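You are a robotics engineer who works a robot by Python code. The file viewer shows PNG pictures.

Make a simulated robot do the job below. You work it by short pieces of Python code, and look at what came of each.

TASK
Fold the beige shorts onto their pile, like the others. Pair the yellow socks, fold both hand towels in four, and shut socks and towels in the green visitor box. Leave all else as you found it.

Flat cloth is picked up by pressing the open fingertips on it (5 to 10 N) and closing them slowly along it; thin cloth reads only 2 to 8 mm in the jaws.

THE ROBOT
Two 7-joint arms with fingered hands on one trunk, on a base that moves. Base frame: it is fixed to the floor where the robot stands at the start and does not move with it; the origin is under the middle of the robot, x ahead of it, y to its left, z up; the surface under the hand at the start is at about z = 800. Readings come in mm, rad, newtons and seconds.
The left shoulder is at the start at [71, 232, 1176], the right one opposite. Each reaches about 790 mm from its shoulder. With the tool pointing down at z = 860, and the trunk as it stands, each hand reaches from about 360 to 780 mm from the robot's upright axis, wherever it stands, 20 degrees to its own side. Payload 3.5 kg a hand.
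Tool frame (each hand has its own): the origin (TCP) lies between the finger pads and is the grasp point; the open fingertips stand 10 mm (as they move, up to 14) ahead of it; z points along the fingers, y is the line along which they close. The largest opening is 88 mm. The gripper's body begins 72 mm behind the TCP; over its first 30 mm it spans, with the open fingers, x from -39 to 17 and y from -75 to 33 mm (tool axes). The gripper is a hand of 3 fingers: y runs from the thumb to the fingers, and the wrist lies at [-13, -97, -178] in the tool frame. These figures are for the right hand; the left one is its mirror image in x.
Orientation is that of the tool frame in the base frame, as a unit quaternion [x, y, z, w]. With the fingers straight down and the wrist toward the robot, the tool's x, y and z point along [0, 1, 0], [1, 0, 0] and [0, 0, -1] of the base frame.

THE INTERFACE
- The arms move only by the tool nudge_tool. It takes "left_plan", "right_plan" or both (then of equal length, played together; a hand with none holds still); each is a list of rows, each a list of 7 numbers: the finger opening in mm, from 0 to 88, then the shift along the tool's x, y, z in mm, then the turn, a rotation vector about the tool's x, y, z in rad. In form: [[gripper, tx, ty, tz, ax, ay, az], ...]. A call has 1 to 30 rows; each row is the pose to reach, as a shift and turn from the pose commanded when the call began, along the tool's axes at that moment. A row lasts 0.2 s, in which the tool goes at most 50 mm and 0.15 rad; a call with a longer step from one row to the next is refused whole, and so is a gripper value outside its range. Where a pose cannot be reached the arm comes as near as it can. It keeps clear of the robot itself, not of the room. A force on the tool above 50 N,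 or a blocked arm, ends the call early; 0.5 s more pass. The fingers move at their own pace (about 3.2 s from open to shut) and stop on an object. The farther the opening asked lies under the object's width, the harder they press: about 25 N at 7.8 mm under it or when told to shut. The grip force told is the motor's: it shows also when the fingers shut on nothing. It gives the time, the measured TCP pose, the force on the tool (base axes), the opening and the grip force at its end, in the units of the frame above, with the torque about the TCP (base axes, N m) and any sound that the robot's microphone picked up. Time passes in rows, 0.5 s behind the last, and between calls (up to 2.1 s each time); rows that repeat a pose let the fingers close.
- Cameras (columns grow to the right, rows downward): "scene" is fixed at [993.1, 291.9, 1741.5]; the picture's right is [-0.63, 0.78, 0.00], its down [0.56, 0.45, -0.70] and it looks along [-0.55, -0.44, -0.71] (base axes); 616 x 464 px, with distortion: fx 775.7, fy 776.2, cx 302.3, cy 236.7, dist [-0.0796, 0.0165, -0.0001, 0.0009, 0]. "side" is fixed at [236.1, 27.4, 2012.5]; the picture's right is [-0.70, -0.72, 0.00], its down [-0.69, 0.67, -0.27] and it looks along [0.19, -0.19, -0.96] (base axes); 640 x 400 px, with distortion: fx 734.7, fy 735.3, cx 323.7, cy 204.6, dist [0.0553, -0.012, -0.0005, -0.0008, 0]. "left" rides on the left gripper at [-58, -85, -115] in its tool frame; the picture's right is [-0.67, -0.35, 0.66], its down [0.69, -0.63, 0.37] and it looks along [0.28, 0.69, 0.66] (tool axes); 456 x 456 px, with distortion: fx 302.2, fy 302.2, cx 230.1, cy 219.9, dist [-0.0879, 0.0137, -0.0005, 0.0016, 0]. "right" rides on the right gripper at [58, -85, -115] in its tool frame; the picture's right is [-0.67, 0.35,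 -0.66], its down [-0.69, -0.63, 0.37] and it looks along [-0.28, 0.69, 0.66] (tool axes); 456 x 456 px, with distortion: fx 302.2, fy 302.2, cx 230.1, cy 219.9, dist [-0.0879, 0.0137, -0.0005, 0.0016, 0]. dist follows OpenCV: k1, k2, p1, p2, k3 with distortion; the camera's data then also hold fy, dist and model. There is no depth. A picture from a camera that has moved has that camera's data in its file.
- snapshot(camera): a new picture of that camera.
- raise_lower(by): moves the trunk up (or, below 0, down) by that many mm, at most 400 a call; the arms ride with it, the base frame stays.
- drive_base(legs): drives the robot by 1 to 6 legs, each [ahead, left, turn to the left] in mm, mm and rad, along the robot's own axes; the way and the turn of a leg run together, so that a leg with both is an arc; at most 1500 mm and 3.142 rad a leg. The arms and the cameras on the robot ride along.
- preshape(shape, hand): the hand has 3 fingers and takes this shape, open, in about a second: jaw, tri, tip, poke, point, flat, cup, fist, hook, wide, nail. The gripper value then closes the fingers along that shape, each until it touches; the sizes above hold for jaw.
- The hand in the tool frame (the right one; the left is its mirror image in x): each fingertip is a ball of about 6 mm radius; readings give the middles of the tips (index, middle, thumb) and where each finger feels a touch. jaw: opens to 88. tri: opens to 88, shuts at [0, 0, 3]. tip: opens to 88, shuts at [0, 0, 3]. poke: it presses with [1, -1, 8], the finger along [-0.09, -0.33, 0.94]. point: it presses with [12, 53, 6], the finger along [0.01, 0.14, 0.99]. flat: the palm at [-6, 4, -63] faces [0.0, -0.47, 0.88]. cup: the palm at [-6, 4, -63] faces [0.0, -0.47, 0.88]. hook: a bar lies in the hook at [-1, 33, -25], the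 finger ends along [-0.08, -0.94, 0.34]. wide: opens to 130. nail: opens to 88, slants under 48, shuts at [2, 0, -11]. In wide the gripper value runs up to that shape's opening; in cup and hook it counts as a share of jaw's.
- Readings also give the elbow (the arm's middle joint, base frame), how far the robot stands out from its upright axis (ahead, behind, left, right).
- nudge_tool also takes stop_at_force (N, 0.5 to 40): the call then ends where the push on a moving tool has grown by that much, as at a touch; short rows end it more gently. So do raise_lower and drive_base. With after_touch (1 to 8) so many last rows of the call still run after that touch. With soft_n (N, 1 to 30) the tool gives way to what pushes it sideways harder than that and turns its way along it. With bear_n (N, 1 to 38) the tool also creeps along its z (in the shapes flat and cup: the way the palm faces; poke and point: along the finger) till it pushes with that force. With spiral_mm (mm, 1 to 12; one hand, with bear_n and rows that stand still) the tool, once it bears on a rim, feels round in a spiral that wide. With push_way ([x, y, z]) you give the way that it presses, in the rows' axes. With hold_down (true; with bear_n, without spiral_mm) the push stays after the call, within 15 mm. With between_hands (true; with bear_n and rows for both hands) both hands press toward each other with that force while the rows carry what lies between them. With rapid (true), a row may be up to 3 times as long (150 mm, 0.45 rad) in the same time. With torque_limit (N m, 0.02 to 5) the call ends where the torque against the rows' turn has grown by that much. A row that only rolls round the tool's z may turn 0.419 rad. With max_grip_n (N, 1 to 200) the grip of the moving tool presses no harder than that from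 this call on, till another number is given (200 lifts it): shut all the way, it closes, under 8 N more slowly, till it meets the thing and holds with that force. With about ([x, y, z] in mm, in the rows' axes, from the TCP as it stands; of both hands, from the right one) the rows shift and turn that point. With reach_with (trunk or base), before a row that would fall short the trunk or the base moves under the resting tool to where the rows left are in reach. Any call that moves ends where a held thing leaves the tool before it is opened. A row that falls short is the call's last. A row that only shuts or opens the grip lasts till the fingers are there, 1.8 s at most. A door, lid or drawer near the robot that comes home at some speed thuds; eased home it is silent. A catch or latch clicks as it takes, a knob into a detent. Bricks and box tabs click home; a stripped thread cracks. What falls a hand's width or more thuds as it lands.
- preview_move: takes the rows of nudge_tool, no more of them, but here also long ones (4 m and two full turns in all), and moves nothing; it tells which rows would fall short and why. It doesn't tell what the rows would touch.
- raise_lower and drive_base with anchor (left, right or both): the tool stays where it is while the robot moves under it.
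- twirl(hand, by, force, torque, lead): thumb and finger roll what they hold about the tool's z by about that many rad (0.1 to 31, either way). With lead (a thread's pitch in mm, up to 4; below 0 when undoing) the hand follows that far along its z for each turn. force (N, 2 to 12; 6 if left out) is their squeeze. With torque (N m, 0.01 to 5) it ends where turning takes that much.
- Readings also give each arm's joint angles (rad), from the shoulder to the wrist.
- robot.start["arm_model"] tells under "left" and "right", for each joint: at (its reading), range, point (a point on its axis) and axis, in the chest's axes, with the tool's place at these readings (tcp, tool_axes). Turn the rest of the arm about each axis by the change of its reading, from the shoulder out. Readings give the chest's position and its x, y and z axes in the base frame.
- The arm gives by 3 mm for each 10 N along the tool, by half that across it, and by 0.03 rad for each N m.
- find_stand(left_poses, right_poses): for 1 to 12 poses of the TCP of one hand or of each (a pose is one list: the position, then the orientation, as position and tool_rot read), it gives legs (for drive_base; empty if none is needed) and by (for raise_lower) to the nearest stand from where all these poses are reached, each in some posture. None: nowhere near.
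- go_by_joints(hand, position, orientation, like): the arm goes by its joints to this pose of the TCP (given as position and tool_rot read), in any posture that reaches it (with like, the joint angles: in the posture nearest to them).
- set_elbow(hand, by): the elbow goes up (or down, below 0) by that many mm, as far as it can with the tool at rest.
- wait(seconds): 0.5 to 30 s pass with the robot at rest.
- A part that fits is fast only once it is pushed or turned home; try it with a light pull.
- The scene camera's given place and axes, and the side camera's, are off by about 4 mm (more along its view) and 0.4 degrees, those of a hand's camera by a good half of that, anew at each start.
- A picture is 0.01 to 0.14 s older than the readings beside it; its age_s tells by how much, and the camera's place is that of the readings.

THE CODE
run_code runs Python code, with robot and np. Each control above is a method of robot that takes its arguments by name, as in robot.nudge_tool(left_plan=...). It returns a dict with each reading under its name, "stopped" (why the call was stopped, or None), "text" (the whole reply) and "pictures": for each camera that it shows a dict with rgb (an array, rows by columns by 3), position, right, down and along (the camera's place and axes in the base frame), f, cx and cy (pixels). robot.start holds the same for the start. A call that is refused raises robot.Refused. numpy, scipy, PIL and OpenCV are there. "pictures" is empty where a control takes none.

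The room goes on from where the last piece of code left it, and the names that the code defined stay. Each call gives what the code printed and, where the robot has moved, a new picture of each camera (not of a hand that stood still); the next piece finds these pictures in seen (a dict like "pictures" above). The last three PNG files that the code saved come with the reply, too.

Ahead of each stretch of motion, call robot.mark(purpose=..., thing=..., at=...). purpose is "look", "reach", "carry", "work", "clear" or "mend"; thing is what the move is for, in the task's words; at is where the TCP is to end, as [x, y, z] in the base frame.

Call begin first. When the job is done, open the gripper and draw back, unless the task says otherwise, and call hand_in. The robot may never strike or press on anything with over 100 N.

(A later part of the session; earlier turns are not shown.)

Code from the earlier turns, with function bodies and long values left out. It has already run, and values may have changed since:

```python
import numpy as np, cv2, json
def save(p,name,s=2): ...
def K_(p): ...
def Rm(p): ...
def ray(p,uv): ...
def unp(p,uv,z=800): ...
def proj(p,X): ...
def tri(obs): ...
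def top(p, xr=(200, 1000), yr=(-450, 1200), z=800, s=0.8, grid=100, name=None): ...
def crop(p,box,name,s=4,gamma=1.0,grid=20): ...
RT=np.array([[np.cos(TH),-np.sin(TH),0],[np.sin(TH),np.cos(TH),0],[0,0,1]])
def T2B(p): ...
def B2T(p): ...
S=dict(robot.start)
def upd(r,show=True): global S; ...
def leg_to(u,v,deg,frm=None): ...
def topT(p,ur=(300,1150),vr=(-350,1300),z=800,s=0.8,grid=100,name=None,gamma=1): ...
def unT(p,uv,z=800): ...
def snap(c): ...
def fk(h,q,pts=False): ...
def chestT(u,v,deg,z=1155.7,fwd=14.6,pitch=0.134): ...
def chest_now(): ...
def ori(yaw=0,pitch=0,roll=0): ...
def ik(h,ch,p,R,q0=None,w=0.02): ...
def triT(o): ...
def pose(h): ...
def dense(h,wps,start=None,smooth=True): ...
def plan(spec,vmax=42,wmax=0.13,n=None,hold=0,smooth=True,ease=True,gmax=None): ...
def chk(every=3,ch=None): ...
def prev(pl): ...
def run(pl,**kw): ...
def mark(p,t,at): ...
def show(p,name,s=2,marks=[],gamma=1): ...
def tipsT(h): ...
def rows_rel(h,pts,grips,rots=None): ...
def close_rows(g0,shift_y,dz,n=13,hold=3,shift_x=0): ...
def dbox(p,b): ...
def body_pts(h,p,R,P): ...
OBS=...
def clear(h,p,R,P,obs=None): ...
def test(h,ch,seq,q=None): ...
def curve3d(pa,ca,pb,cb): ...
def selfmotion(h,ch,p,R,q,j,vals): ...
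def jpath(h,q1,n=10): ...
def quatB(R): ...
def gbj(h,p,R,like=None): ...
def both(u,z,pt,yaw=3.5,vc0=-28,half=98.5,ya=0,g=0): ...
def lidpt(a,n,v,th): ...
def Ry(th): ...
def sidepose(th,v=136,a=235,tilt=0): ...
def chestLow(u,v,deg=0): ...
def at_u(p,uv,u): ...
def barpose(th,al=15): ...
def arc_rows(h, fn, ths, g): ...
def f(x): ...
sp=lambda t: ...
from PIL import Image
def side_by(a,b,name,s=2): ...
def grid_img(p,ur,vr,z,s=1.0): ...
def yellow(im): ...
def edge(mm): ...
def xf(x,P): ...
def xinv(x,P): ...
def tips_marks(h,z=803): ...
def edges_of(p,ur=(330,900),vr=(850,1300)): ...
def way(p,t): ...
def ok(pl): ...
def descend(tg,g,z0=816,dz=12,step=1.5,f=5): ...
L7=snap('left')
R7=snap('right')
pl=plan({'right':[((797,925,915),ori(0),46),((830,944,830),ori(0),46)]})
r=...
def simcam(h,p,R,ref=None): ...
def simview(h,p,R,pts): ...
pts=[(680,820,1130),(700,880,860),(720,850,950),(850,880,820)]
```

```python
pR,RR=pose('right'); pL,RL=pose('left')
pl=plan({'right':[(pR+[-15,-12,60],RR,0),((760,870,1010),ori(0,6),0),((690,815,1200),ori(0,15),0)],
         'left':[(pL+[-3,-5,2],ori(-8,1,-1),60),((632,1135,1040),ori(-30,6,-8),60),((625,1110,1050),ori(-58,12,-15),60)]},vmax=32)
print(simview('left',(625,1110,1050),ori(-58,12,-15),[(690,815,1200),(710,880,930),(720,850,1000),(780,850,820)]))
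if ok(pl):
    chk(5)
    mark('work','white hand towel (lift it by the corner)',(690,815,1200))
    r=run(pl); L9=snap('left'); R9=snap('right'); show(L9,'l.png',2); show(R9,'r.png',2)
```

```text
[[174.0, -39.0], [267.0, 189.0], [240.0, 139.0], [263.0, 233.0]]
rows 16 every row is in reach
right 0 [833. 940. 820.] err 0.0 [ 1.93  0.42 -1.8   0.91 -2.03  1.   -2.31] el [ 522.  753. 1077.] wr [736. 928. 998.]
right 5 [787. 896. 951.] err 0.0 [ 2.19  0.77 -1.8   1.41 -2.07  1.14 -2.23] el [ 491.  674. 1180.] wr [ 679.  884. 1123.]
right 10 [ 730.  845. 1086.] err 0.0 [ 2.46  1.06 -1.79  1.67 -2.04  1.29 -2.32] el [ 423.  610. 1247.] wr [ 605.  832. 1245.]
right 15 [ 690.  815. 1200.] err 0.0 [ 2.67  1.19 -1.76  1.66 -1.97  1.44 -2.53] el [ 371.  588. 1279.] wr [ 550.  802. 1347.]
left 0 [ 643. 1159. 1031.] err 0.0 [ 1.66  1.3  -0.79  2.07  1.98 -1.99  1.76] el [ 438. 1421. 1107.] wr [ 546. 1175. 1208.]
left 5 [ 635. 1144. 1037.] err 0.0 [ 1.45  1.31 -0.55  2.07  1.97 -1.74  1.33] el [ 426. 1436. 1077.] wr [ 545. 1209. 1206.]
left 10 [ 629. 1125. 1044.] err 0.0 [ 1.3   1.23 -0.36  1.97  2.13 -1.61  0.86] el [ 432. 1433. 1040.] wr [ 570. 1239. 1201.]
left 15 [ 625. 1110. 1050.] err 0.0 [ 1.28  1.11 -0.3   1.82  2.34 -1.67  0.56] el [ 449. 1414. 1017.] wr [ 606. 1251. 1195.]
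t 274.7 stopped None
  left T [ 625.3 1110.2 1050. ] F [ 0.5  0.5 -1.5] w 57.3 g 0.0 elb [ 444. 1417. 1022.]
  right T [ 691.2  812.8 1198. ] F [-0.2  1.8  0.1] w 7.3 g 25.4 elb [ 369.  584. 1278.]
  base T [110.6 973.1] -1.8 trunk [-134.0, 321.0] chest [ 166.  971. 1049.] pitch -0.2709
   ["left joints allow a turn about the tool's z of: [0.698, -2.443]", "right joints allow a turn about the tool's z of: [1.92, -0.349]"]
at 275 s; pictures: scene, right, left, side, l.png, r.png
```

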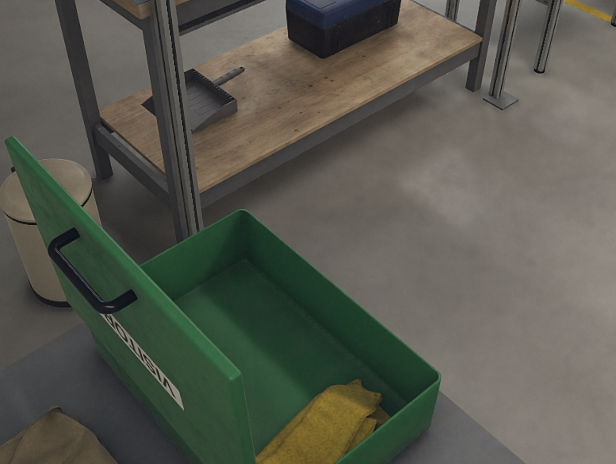

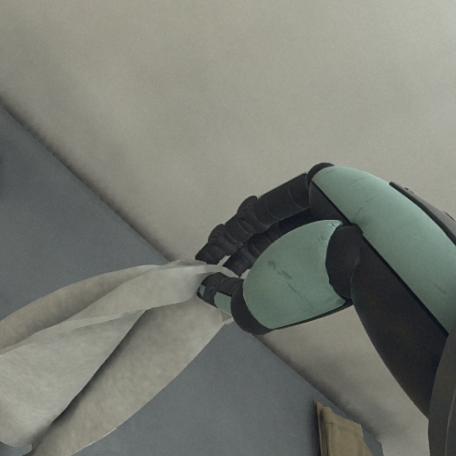

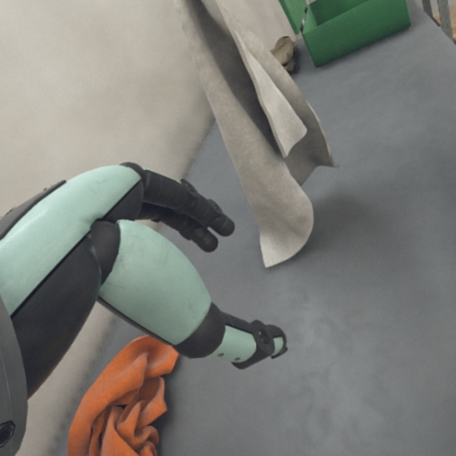

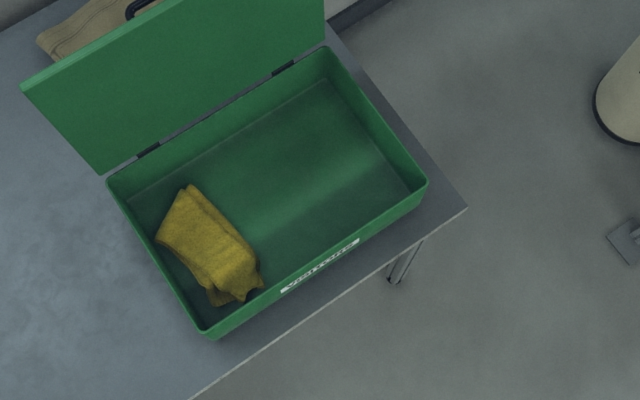

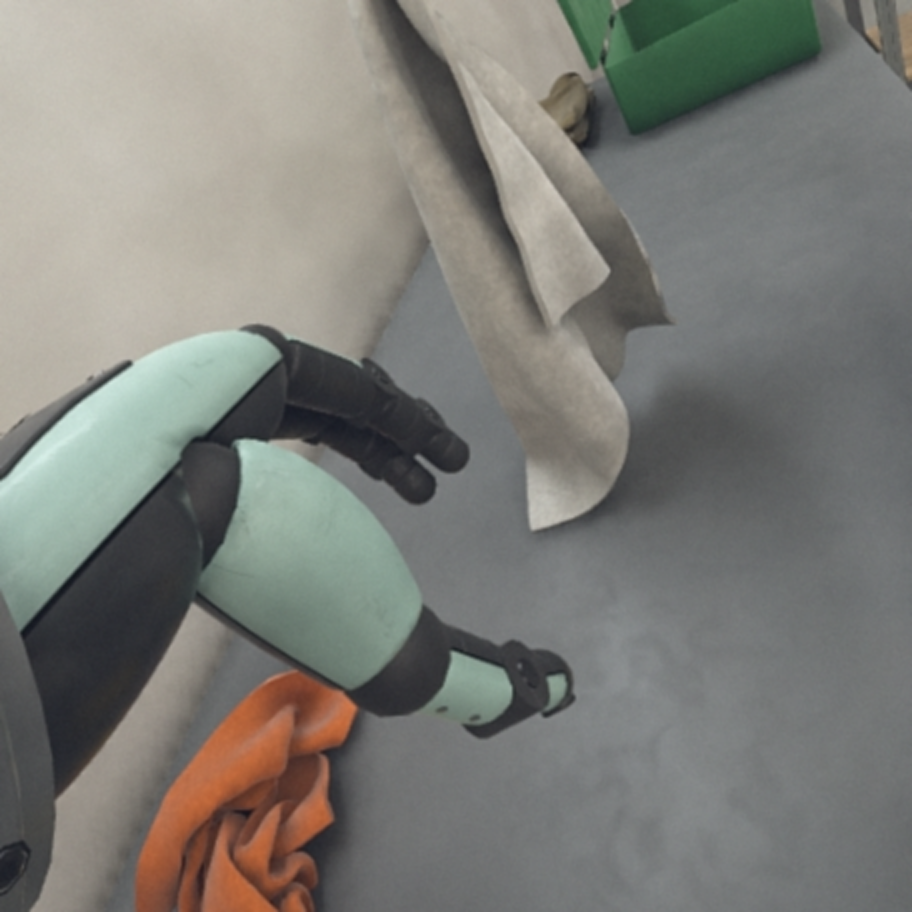

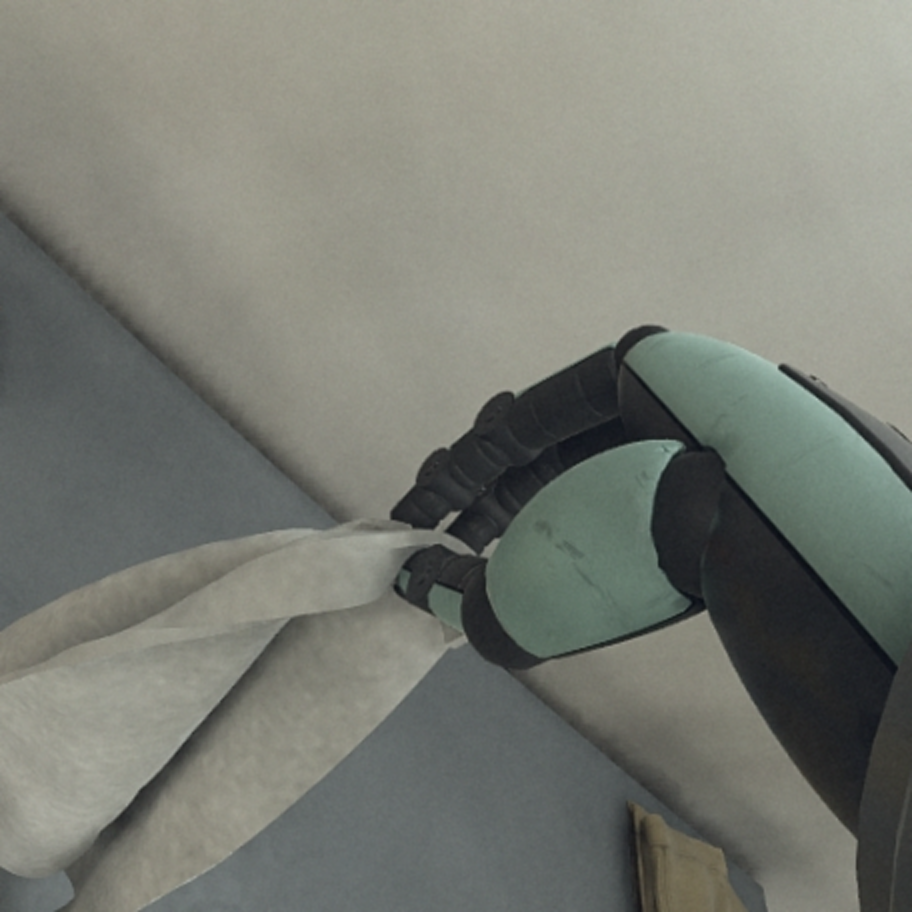

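```python
crop(L9,(170,0,360,280),'a.png',4,0.9)
A=pose('right')[0]
def on_sphere(p,uv,c,r):
    o=B2T(p['position']); d=B2T(np.asarray(ray(p,uv)).reshape(-1)); d=d/np.linalg.norm(d)
    b=(c-o)@d; q=np.linalg.norm(c-o)**2-b*b
    if q>r*r: return None,np.sqrt(q)
    s=np.sqrt(r*r-q); return (o+d*(b-s)).round(),(o+d*(b+s)).round(),round(np.sqrt(q))
print('D',unT(L9,(266,265),804),np.linalg.norm(unT(L9,(266,265),804)-A))
for nm,uv in [('C',(278,162)),('Cfold',(304,136)),('B',(337,162))]:
    for r_ in (270,285,300): print(nm,r_,on_sphere(L9,uv,A,r_))
```

```text
D [772.38294301 906.70627417 804.        ] 413.08106369033015
C 270 (array([ 613., 1030., 1058.]), array([704., 818., 928.]), 235)
C 285 (array([ 603., 1053., 1072.]), array([713., 795., 914.]), 235)
C 300 (array([ 594., 1073., 1084.]), array([722., 775., 902.]), 235)
Cfold 270 (array([ 591., 1027., 1068.]), array([664., 776., 932.]), 226)
Cfold 285 (array([ 585., 1049., 1080.]), array([670., 754., 920.]), 226)
Cfold 300 (array([ 579., 1069., 1091.]), array([676., 734., 909.]), 226)
B 270 (array([ 591.,  974., 1005.]), array([605., 910., 961.]), 267)
B 285 (array([ 581., 1022., 1039.]), array([616., 862., 928.]), 267)
B 300 (array([ 574., 1052., 1060.]), array([622., 832., 907.]), 267)
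at 275 s; pictures: a.png
```

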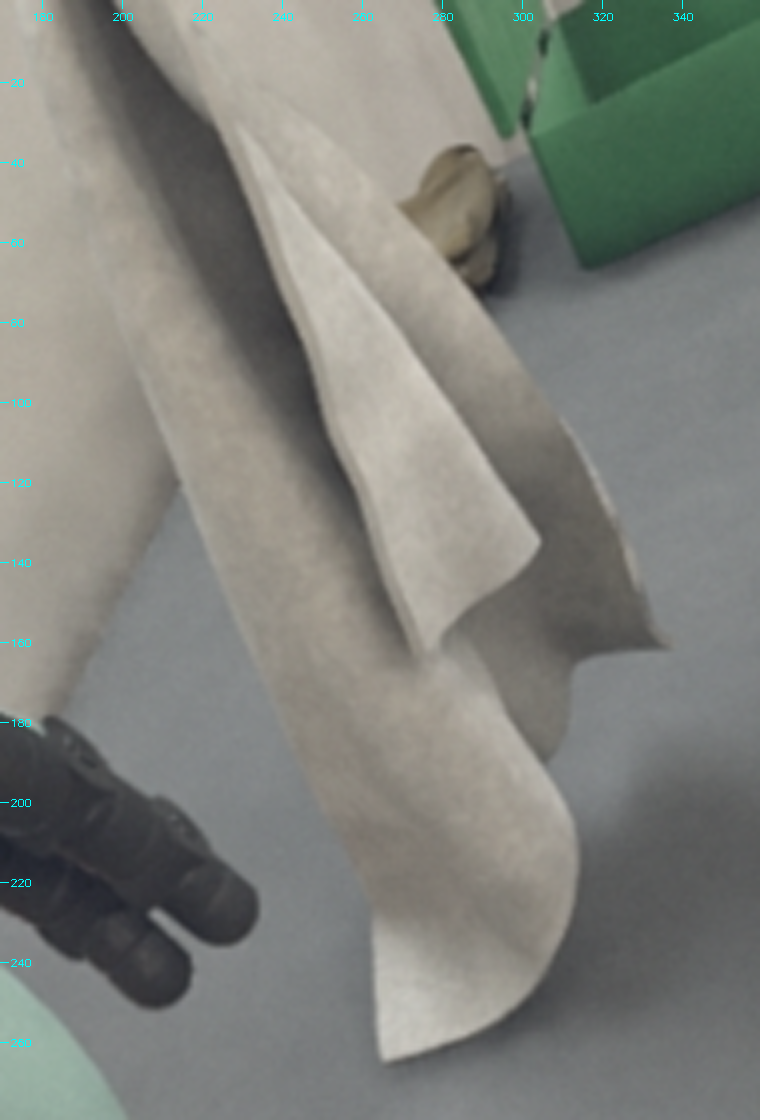

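```python
def epi_img(pa,uvs,pb,name,box,s=4,gamma=1.0,ds=np.arange(200,560,20)):
    a=(255*(np.asarray(pb['rgb'])/255.)**gamma).astype(np.uint8)[box[1]:box[3],box[0]:box[2]]
    im=cv2.resize(a,None,fx=s,fy=s,interpolation=cv2.INTER_CUBIC)
    cols=[(255,0,0),(0,160,0),(0,0,255),(255,0,255),(0,200,200),(200,120,0)]
    for k,uv in enumerate(uvs):
        d=np.asarray(ray(pa,uv)).reshape(-1); d=d/np.linalg.norm(d)
        for t in ds:
            X=np.array(pa['position'])+d*t
            if (X-np.array(pb['position']))@np.array(pb['along'])<20: continue
            q=proj(pb,X)[0]; c=(int((q[0]-box[0]+.5)*s),int((q[1]-box[1]+.5)*s))
            if abs(c[0])>5000 or abs(c[1])>5000: continue
            cv2.circle(im,c,2,cols[k%6],-1)
            if t%40==0: cv2.putText(im,str(t),(c[0]+3,c[1]-3),0,0.35,cols[k%6],1)
    Image.fromarray(im).save(name)
epi_img(L9,[(222,20),(238,55),(252,107),(274,162),(304,135),(337,162)],R9,'a.png',(0,220,260,456),4)
```

```text
at 275 s; pictures: a.png
```

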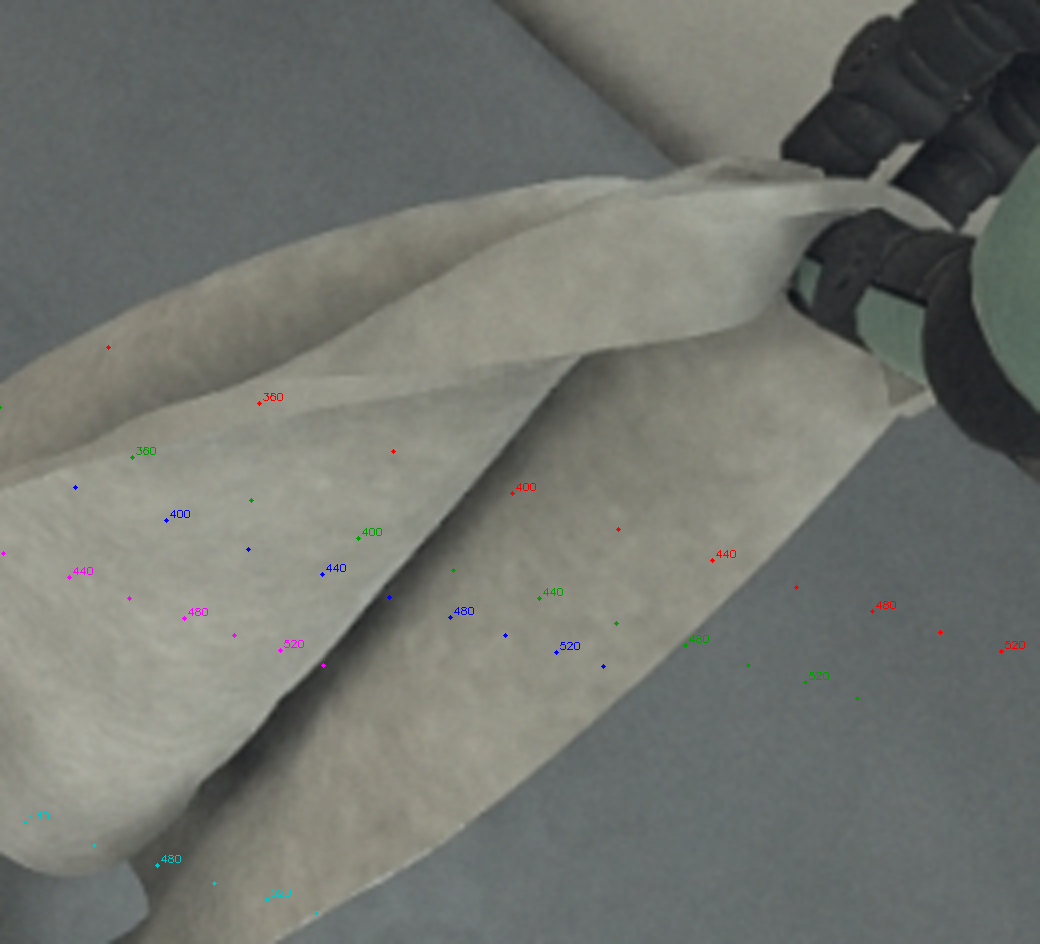

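```python
def at_d(p,uv,t):
    d=np.asarray(ray(p,uv)).reshape(-1); d=d/np.linalg.norm(d); return B2T(np.array(p['position'])+d*t)
for uv,t in [((222,20),357),((238,55),355),((252,107),371),((274,162),395),((274,162),410),((304,135),455),((304,135),440)]:
    x=at_d(L9,uv,t); print(uv,t,x.round(),round(np.linalg.norm(x-A)))
print(B2T(L9['position']))
```

```text
(222, 20) 357 [ 663.  853. 1131.] 83
(238, 55) 355 [ 664.  860. 1095.] 117
(252, 107) 371 [ 678.  863. 1038.] 168
(274, 162) 395 [685. 873. 964.] 242
(274, 162) 410 [690. 861. 957.] 246
(304, 135) 455 [656. 800. 946.] 254
(304, 135) 440 [652. 813. 953.] 248
[ 544.67594912 1188.95842251 1155.2       ]
at 275 s; pictures: none, as the robot has not moved
```

```python
OBS.pop('handle',None)
Gp=np.array([677,852,982.])
for dz in (0,60):
  for o in [(-26,0,-60),(-26,0,-75),(-26,0,-90)]:
    R=ori(*o); print(dz,o)
    test('left',chest_now(),[(Gp+[0,0,dz]-R[:,2]*90,R),(Gp+[0,0,dz],R)])
R=ori(-26,0,-70); pre=Gp-R[:,2]*85-R[:,1]*8
print(simview('left',pre,R,[(686,870,962),(655,805,950),(678,863,1038),Gp]))
pl=plan({'left':[(pre,R,44)]}); ok(pl); chk(3)
```

```text
0 (-26, 0, -60)
left [ 711.16764945  922.05406292 1027.        ] err 0.0 0.0 [ 1.41  0.65 -0.55  1.46  1.94 -1.17  1.12] el [ 513. 1291.  977.] wr [ 694. 1109. 1105.] {}
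left [677. 852. 982.] err 0.0 0.0 [ 1.36  0.52 -0.65  1.55  1.68 -1.04  1.24] el [ 511. 1257.  946.] wr [ 660. 1039. 1060.] {}
0 (-26, 0, -75)
left [ 715.1090611   930.13515437 1005.29371406] err 0.0 0.0 [ 1.26  0.62 -0.5   1.43  2.08 -1.01  0.95] el [ 496. 1296.  933.] wr [ 705. 1130. 1039.] {}
left [677. 852. 982.] err 0.0 0.0 [ 1.25  0.49 -0.61  1.53  1.8  -0.85  1.09] el [ 497. 1261.  915.] wr [ 667. 1052. 1016.] {'table': (59, 'upper1.0')}
0 (-26, 0, -90)
left [716.45340321 932.89146417 982.        ] err 0.0 0.0 [ 1.12  0.52 -0.43  1.38  2.25 -0.93  0.76] el [ 475. 1284.  888.] wr [ 707. 1135.  969.] {'table': (32, 'upper1.0')}
left [677. 852. 982.] err 0.0 0.0 [ 1.15  0.43 -0.57  1.49  1.99 -0.71  0.88] el [ 479. 1253.  882.] wr [ 668. 1054.  969.] {'table': (26, 'upper1.0')}
60 (-26, 0, -60)
left [ 711.16764945  922.05406292 1087.        ] err 0.0 0.0 [ 1.54  0.68 -0.56  1.41  2.02 -1.23  1.19] el [ 522. 1286. 1018.] wr [ 694. 1109. 1165.] {}
left [ 677.  852. 1042.] err 0.0 0.0 [ 1.5   0.56 -0.65  1.52  1.77 -1.09  1.32] el [ 524. 1256.  990.] wr [ 660. 1039. 1120.] {}
60 (-26, 0, -75)
left [ 715.1090611   930.13515437 1065.29371406] err 0.0 0.0 [ 1.38  0.66 -0.51  1.42  2.11 -1.05  1.06] el [ 509. 1296.  970.] wr [ 705. 1130. 1099.] {}
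left [ 677.  852. 1042.] err 0.0 0.0 [ 1.38  0.54 -0.62  1.54  1.83 -0.88  1.22] el [ 513. 1262.  955.] wr [ 667. 1052. 1076.] {}
60 (-26, 0, -90)
left [ 716.45340321  932.89146417 1042.        ] err 0.0 0.0 [ 1.22  0.58 -0.45  1.42  2.24 -0.91  0.9 ] el [ 492. 1292.  921.] wr [ 707. 1135. 1029.] {'table': (66, 'upper1.0')}
left [ 677.  852. 1042.] err 0.0 0.0 [ 1.27  0.5  -0.59  1.53  1.96 -0.68  1.06] el [ 500. 1260.  920.] wr [ 668. 1054. 1029.] {'table': (65, 'upper1.0')}
[[279.0, 315.0], [334.0, 318.0], [356.0, 242.0], [314.0, 297.0]]
rows 11 every row is in reach
left 0 [ 627. 1105. 1049.] err 0.0 [ 1.28  1.11 -0.32  1.81  2.34 -1.62  0.56] el [ 450. 1414. 1018.] wr [ 610. 1249. 1191.]
left 3 [ 652. 1049. 1037.] err 0.0 [ 1.3   0.97 -0.4   1.71  2.25 -1.47  0.72] el [ 473. 1381.  996.] wr [ 646. 1215. 1154.]
left 6 [ 678.  988. 1024.] err 0.0 [ 1.29  0.81 -0.46  1.6   2.13 -1.27  0.88] el [ 489. 1343.  969.] wr [ 675. 1173. 1108.]
left 9 [ 703.  932. 1012.] err 0.0 [ 1.28  0.66 -0.51  1.5   2.01 -1.07  1.03] el [ 498. 1304.  945.] wr [ 692. 1128. 1064.]
left 10 [ 705.  927. 1011.] err 0.0 [ 1.28  0.64 -0.52  1.49  2.   -1.05  1.04] el [ 499. 1300.  943.] wr [ 693. 1124. 1060.]
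at 277 s; pictures: scene, side
```

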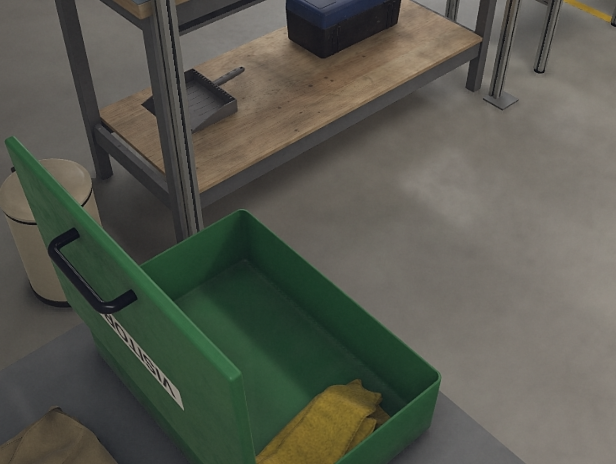

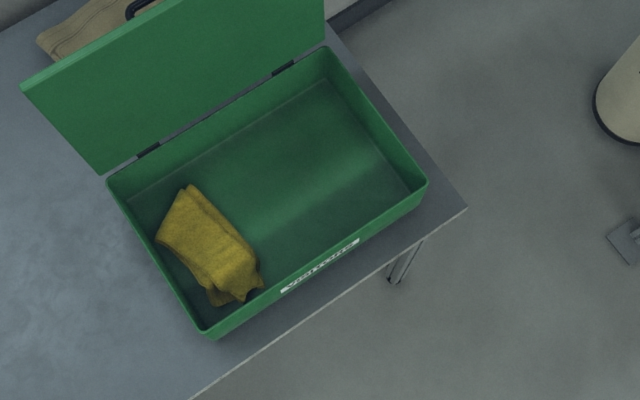

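```python
R=ori(-26,0,-65); pre=Gp-R[:,2]*90-R[:,1]*10
pl=plan({'left':[(pre,R,44)]})
if ok(pl):
    mark('reach','white hand towel (second corner)',Gp)
    r=run(pl); L10=snap('left'); R10=snap('right')
    epi_img(L9,[(274,162),(304,135),(337,162),(252,107)],L10,'a.png',(156,100,456,456),3,ds=np.arange(340,500,20))
```

```text
rows 10 every row is in reach
t 281.4 stopped None
  left T [ 703.8  928.  1019.1] F [-0.6  0.5 -2.3] w 44.2 g 0.0 elb [ 502. 1304.  962.]
  right T [ 691.4  812.4 1198.2] F [-0.8  1.2  0.6] w 7.3 g 24.6 elb [ 369.  584. 1278.]
  base T [110.6 973.1] -1.8 trunk [-134.0, 321.0] chest [ 167.  971. 1048.] pitch -0.2717
   ["left joints allow a turn about the tool's z of: [1.571, -1.745]"]
at 281 s; pictures: scene, left, side, a.png
```

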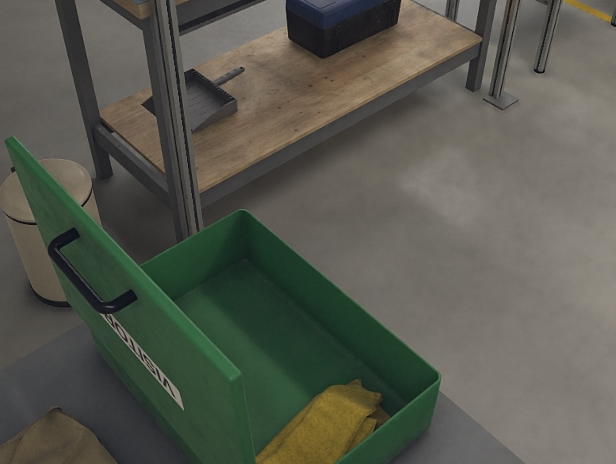

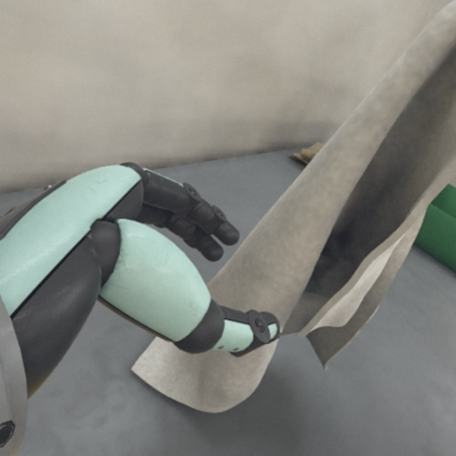

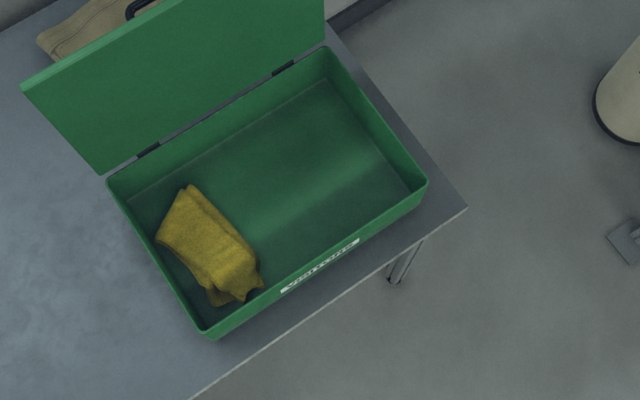

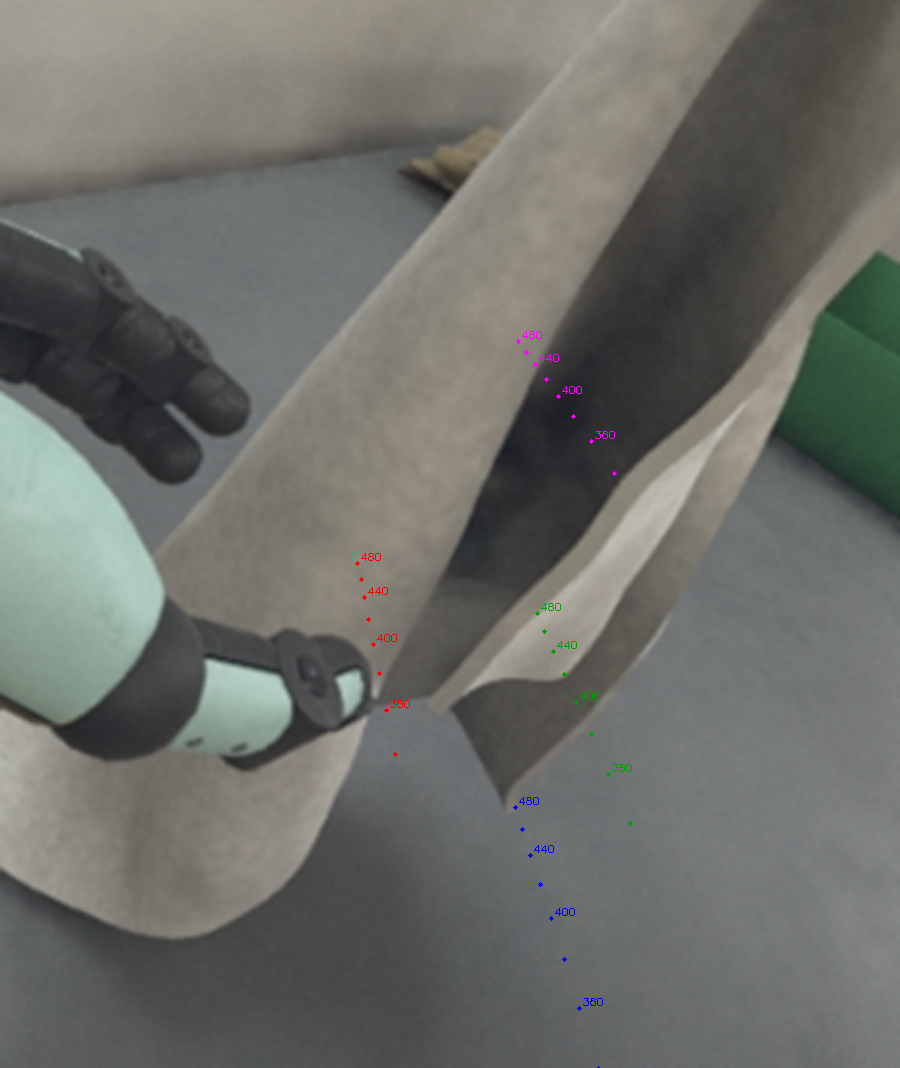

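```python
epi_img(L10,[(302,337),(335,303),(363,260),(400,228),(425,196),(344,326)],R10,'a.png',(0,220,260,456),4,ds=np.arange(140,330,20))
print(B2T(L10['position']))
for t in (190,210,230,250): 
    x=at_d(L10,(302,337),t); print(t,x.round(),round(np.linalg.norm(x-A)))
print(triT([(L9,(276,162)),(L10,(302,337))]),triT([(L9,(304,135)),(L10,(344,326))]),triT([(L9,(337,162)),(L10,(325,369))]))
La=snap('left'); print(np.abs(np.asarray(La['rgb'],float)-np.asarray(L10['rgb'],float))[250:400,280:400].mean()); crop(La,(256,180,456,400),'b.png',4,0.8)
```

```text
[ 662.18629801 1036.23118884 1120.8       ]
190 [664. 899. 989.] 228
210 [665. 885. 975.] 236
230 [665. 871. 961.] 245
250 [665. 856. 947.] 256
(array([666.7, 900.3, 984.3]), [4.6, 4.6]) (array([646.7, 833.3, 964. ]), [0.1, 0.1]) (array([629.6, 800.9, 884.2]), [1.2, 1.2])
9.191833333333333
at 281 s; pictures: a.png, b.png
```

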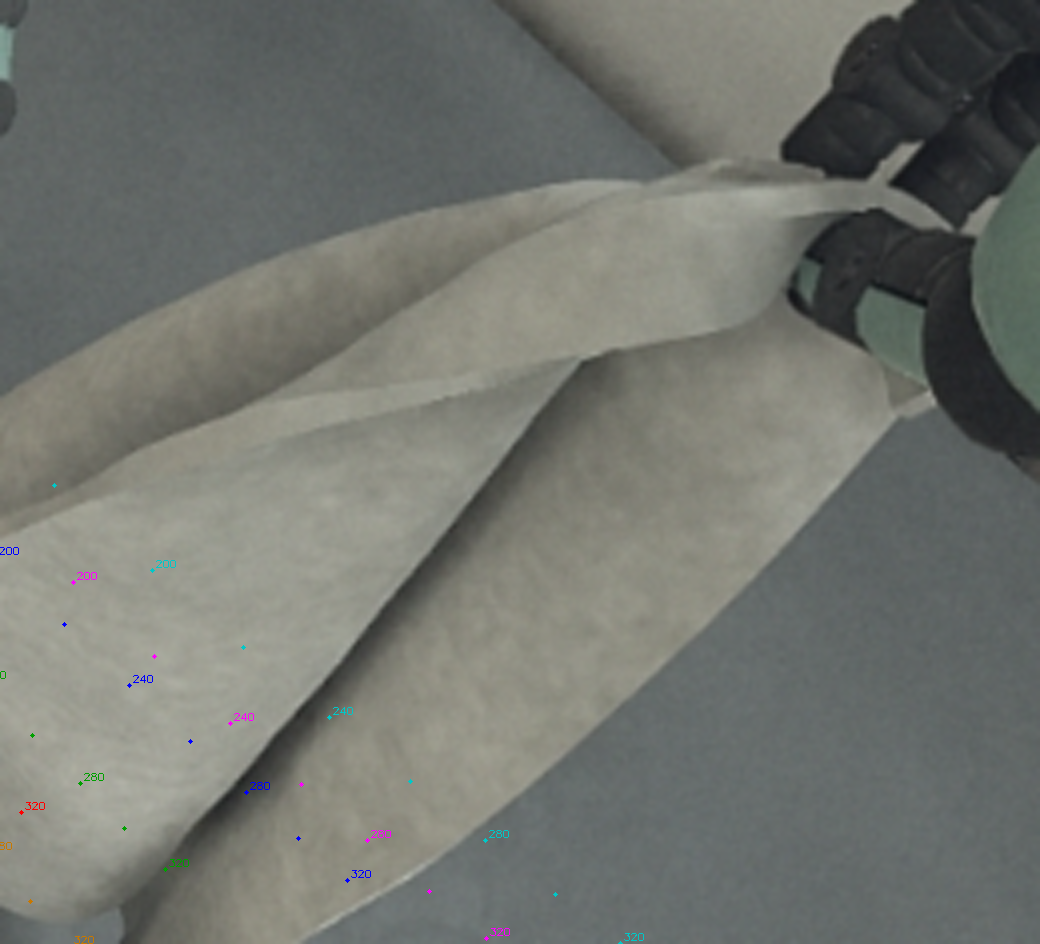

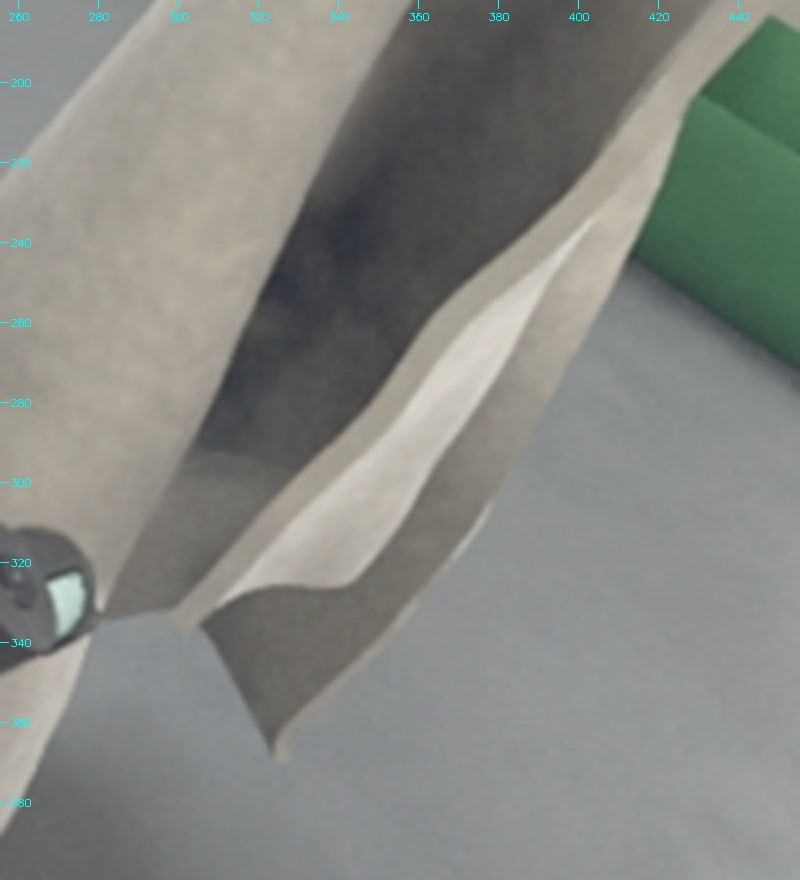

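```python
for uv,t in [((425,196),178),((400,228),183),((363,260),195),((335,303),208),((302,337),225)]:
    x=at_d(L10,uv,t); print(uv,t,x.round(),round(np.linalg.norm(x-A)))
for t in (250,270,290): print('fold',at_d(L10,(344,326),t).round())
Gp=np.array([655,850,987.]); R=ori(-20,0,-65); tcp=Gp-R[:,1]*11
pl=plan({'left':[(tcp-R[:,2]*45,R,36),(tcp,R,36)]},vmax=20); ok(pl); chk(3)
show(L10,'a.png',2,[Gp,tcp+R[:,1]*24,tcp-R[:,1]*24])
```

```text
(425, 196) 178 [ 661.  862. 1083.] 129
(400, 228) 183 [ 661.  863. 1062.] 148
(363, 260) 195 [ 666.  862. 1033.] 174
(335, 303) 208 [ 662.  867. 1000.] 208
(302, 337) 225 [665. 874. 965.] 243
fold [647. 839. 968.]
fold [646. 823. 956.]
fold [645. 807. 944.]
rows 8 every row is in reach
left 0 [ 699.  926. 1019.] err 0.0 [ 1.33  0.68 -0.55  1.53  1.95 -1.09  1.12] el [ 504. 1304.  960.] wr [ 684. 1118. 1083.]
left 3 [ 662.  897. 1008.] err 0.0 [ 1.29  0.68 -0.61  1.77  1.63 -0.98  1.43] el [ 497. 1309.  947.] wr [ 630. 1087. 1072.]
left 6 [645. 858. 989.] err 0.0 [ 1.28  0.59 -0.67  1.79  1.44 -0.95  1.56] el [ 500. 1283.  932.] wr [ 611. 1047. 1053.]
left 7 [645. 854. 987.] err 0.0 [ 1.28  0.58 -0.67  1.79  1.43 -0.95  1.56] el [ 500. 1280.  931.] wr [ 610. 1043. 1051.]
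at 281 s; pictures: scene, side, a.png
```

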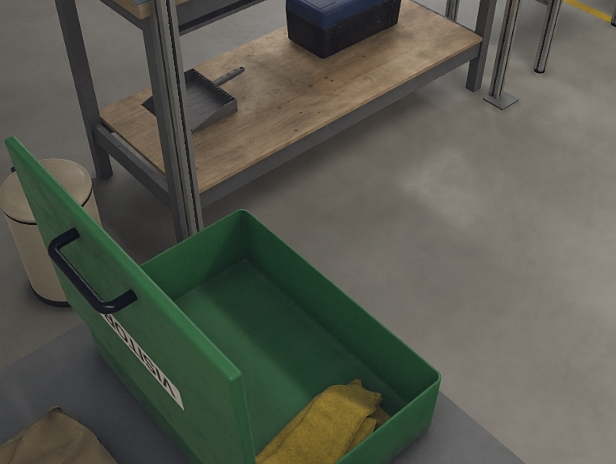

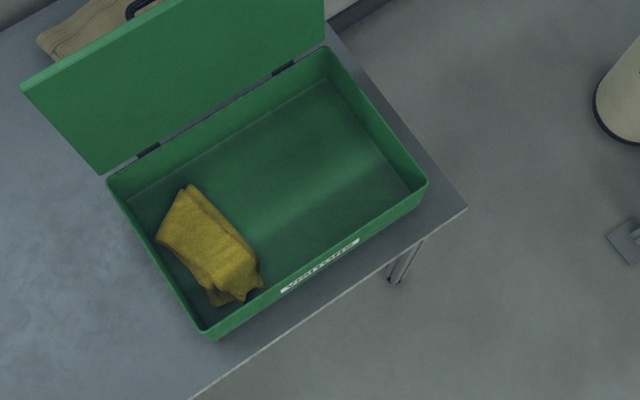

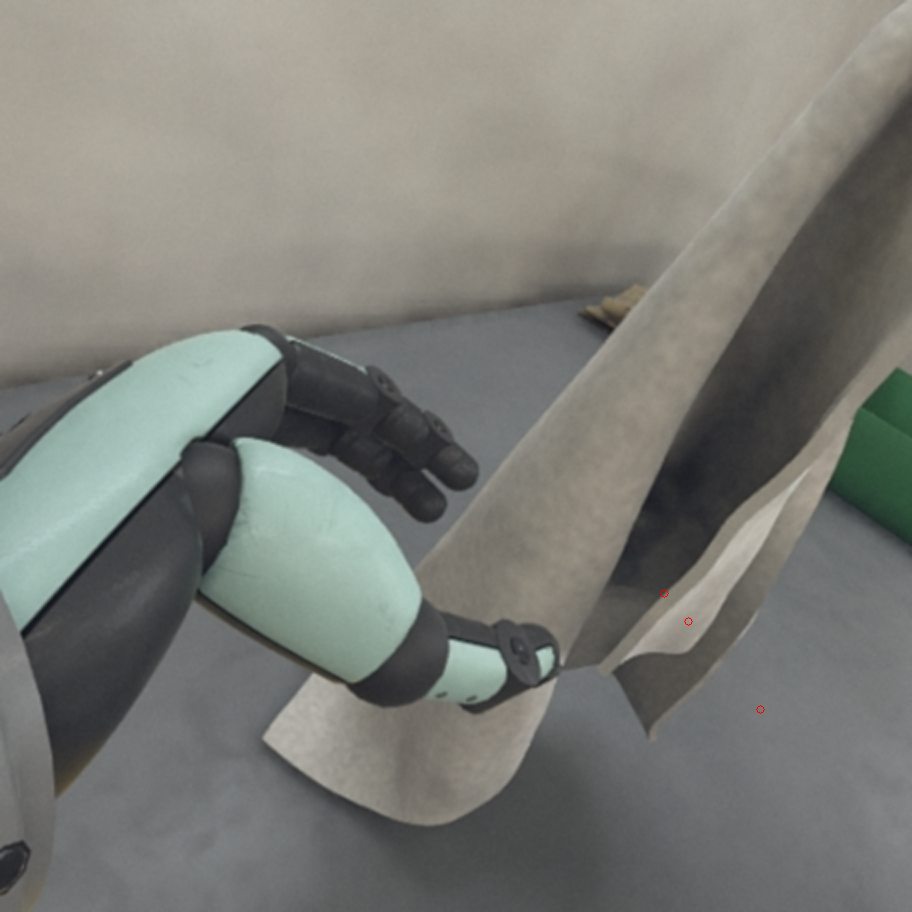

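```python
tcp=Gp-R[:,1]*8+R[:,2]*3
pl=plan({'left':[(tcp-R[:,2]*48,R,36),(tcp,R,36)]},vmax=18)
if ok(pl):
    r=run(pl); L11=snap('left'); R11=snap('right'); show(L11,'a.png',2); print(r.get('left_touch'))
```

```text
rows 8 every row is in reach
t 283.5 stopped None
  left T [646.9 850.3 985.3] F [-0.6  0.3 -1.5] w 36.0 g 0.1 elb [ 501. 1281.  939.]
  right T [ 691.5  812.1 1198. ] F [-0.8  1.3  0.5] w 7.3 g 24.8 elb [ 369.  584. 1278.]
  base T [110.6 973.2] -1.8 trunk [-134.0, 321.0] chest [ 167.  970. 1048.] pitch -0.2716
   ["left joints allow a turn about the tool's z of: [2.269, -1.745]"]
None
at 284 s; pictures: scene, left, side, a.png
```

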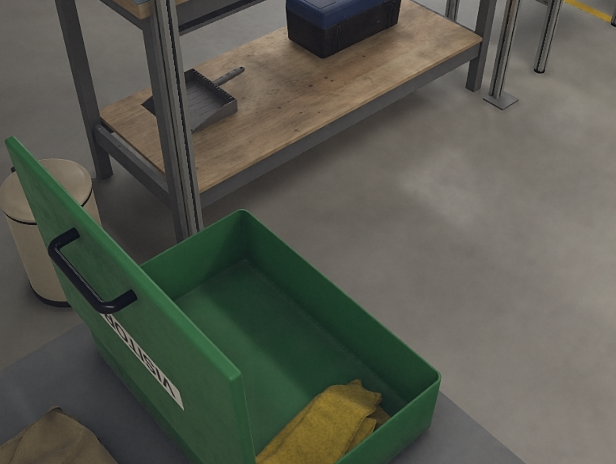

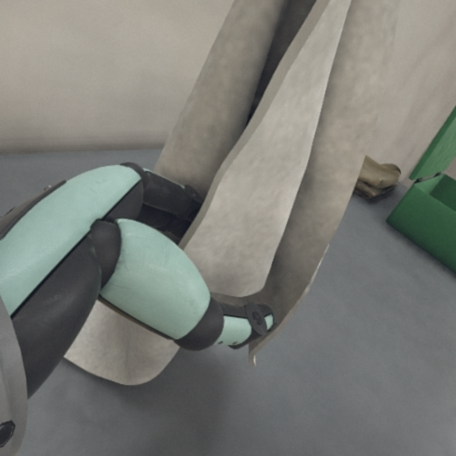

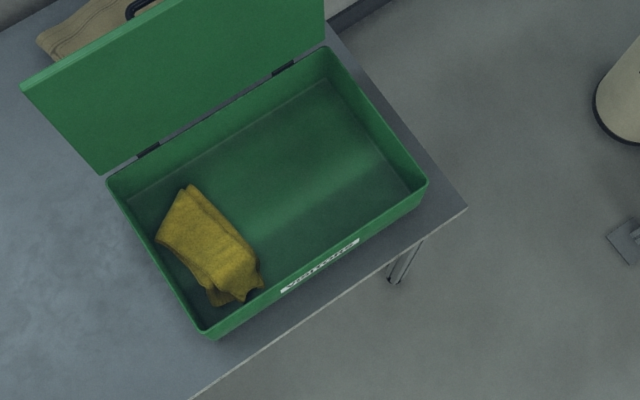

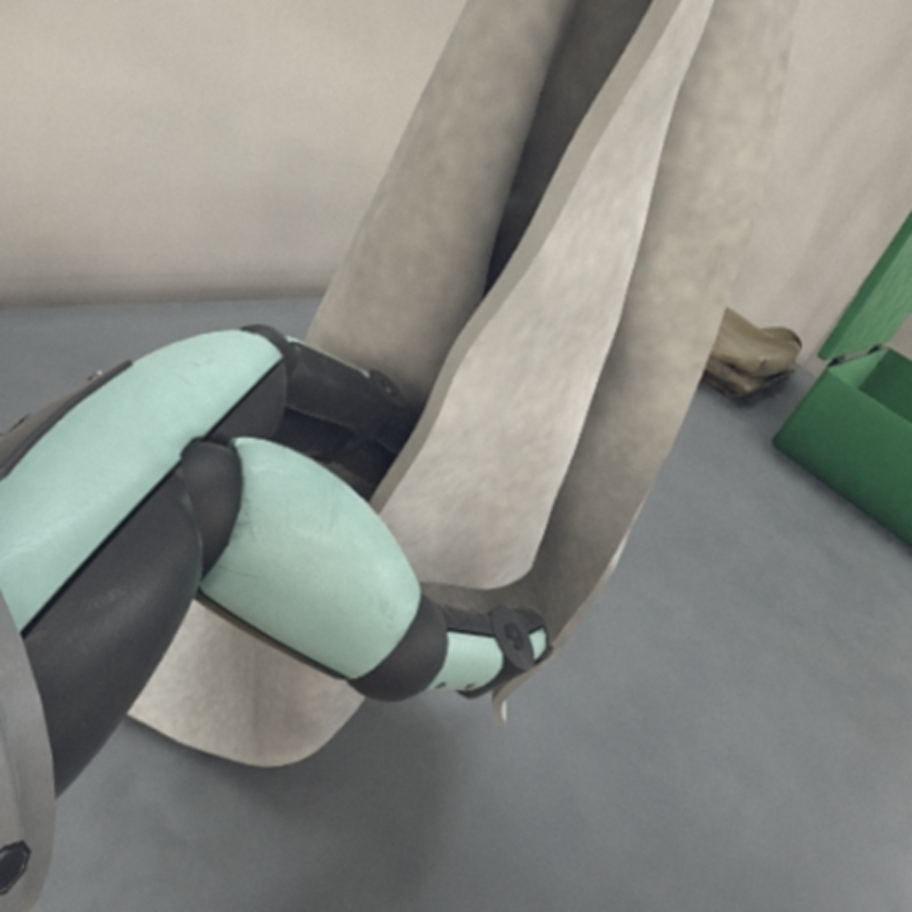

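```python
mark('work','white hand towel (grip the second corner)',pose('left')[0])
pL,RL=pose('left')
tg=pL+RL[:,1]*4+[0,0,6]
pts=[pL+(tg-pL)*min(1,i/3) for i in range(1,10)]
r=run({'left_plan':rows_rel('left',pts,[30,24,18,12,6,0,0,0,0])}); print(S['left_fingertips'])
L12=snap('left'); show(L12,'a.png',2)
```

```text
t 287.2 stopped None
  left T [650.7 848.7 991.5] F [-0.4  0.4 -0.9] w 3.7 g 24.9 elb [ 504. 1278.  944.]
  right T [ 691.5  812.  1198. ] F [-0.9  1.2  0.4] w 7.3 g 24.8 elb [ 369.  584. 1278.]
  base T [110.6 973.1] -1.8 trunk [-134.0, 321.0] chest [ 167.  970. 1048.] pitch -0.2716
   ['left_mean force: [-0.3, 0.48, -0.88]', 'right_mean force: [-0.63, 1.32, 0.45]', "left joints allow a turn about the tool's z of: [2.269, -1.745]"]
[[-5.3, 7.1, 1.6], [9.8, 6.5, 2.5], [-1.0, -1.0, -0.1]]
at 287 s; pictures: scene, left, side, a.png
```

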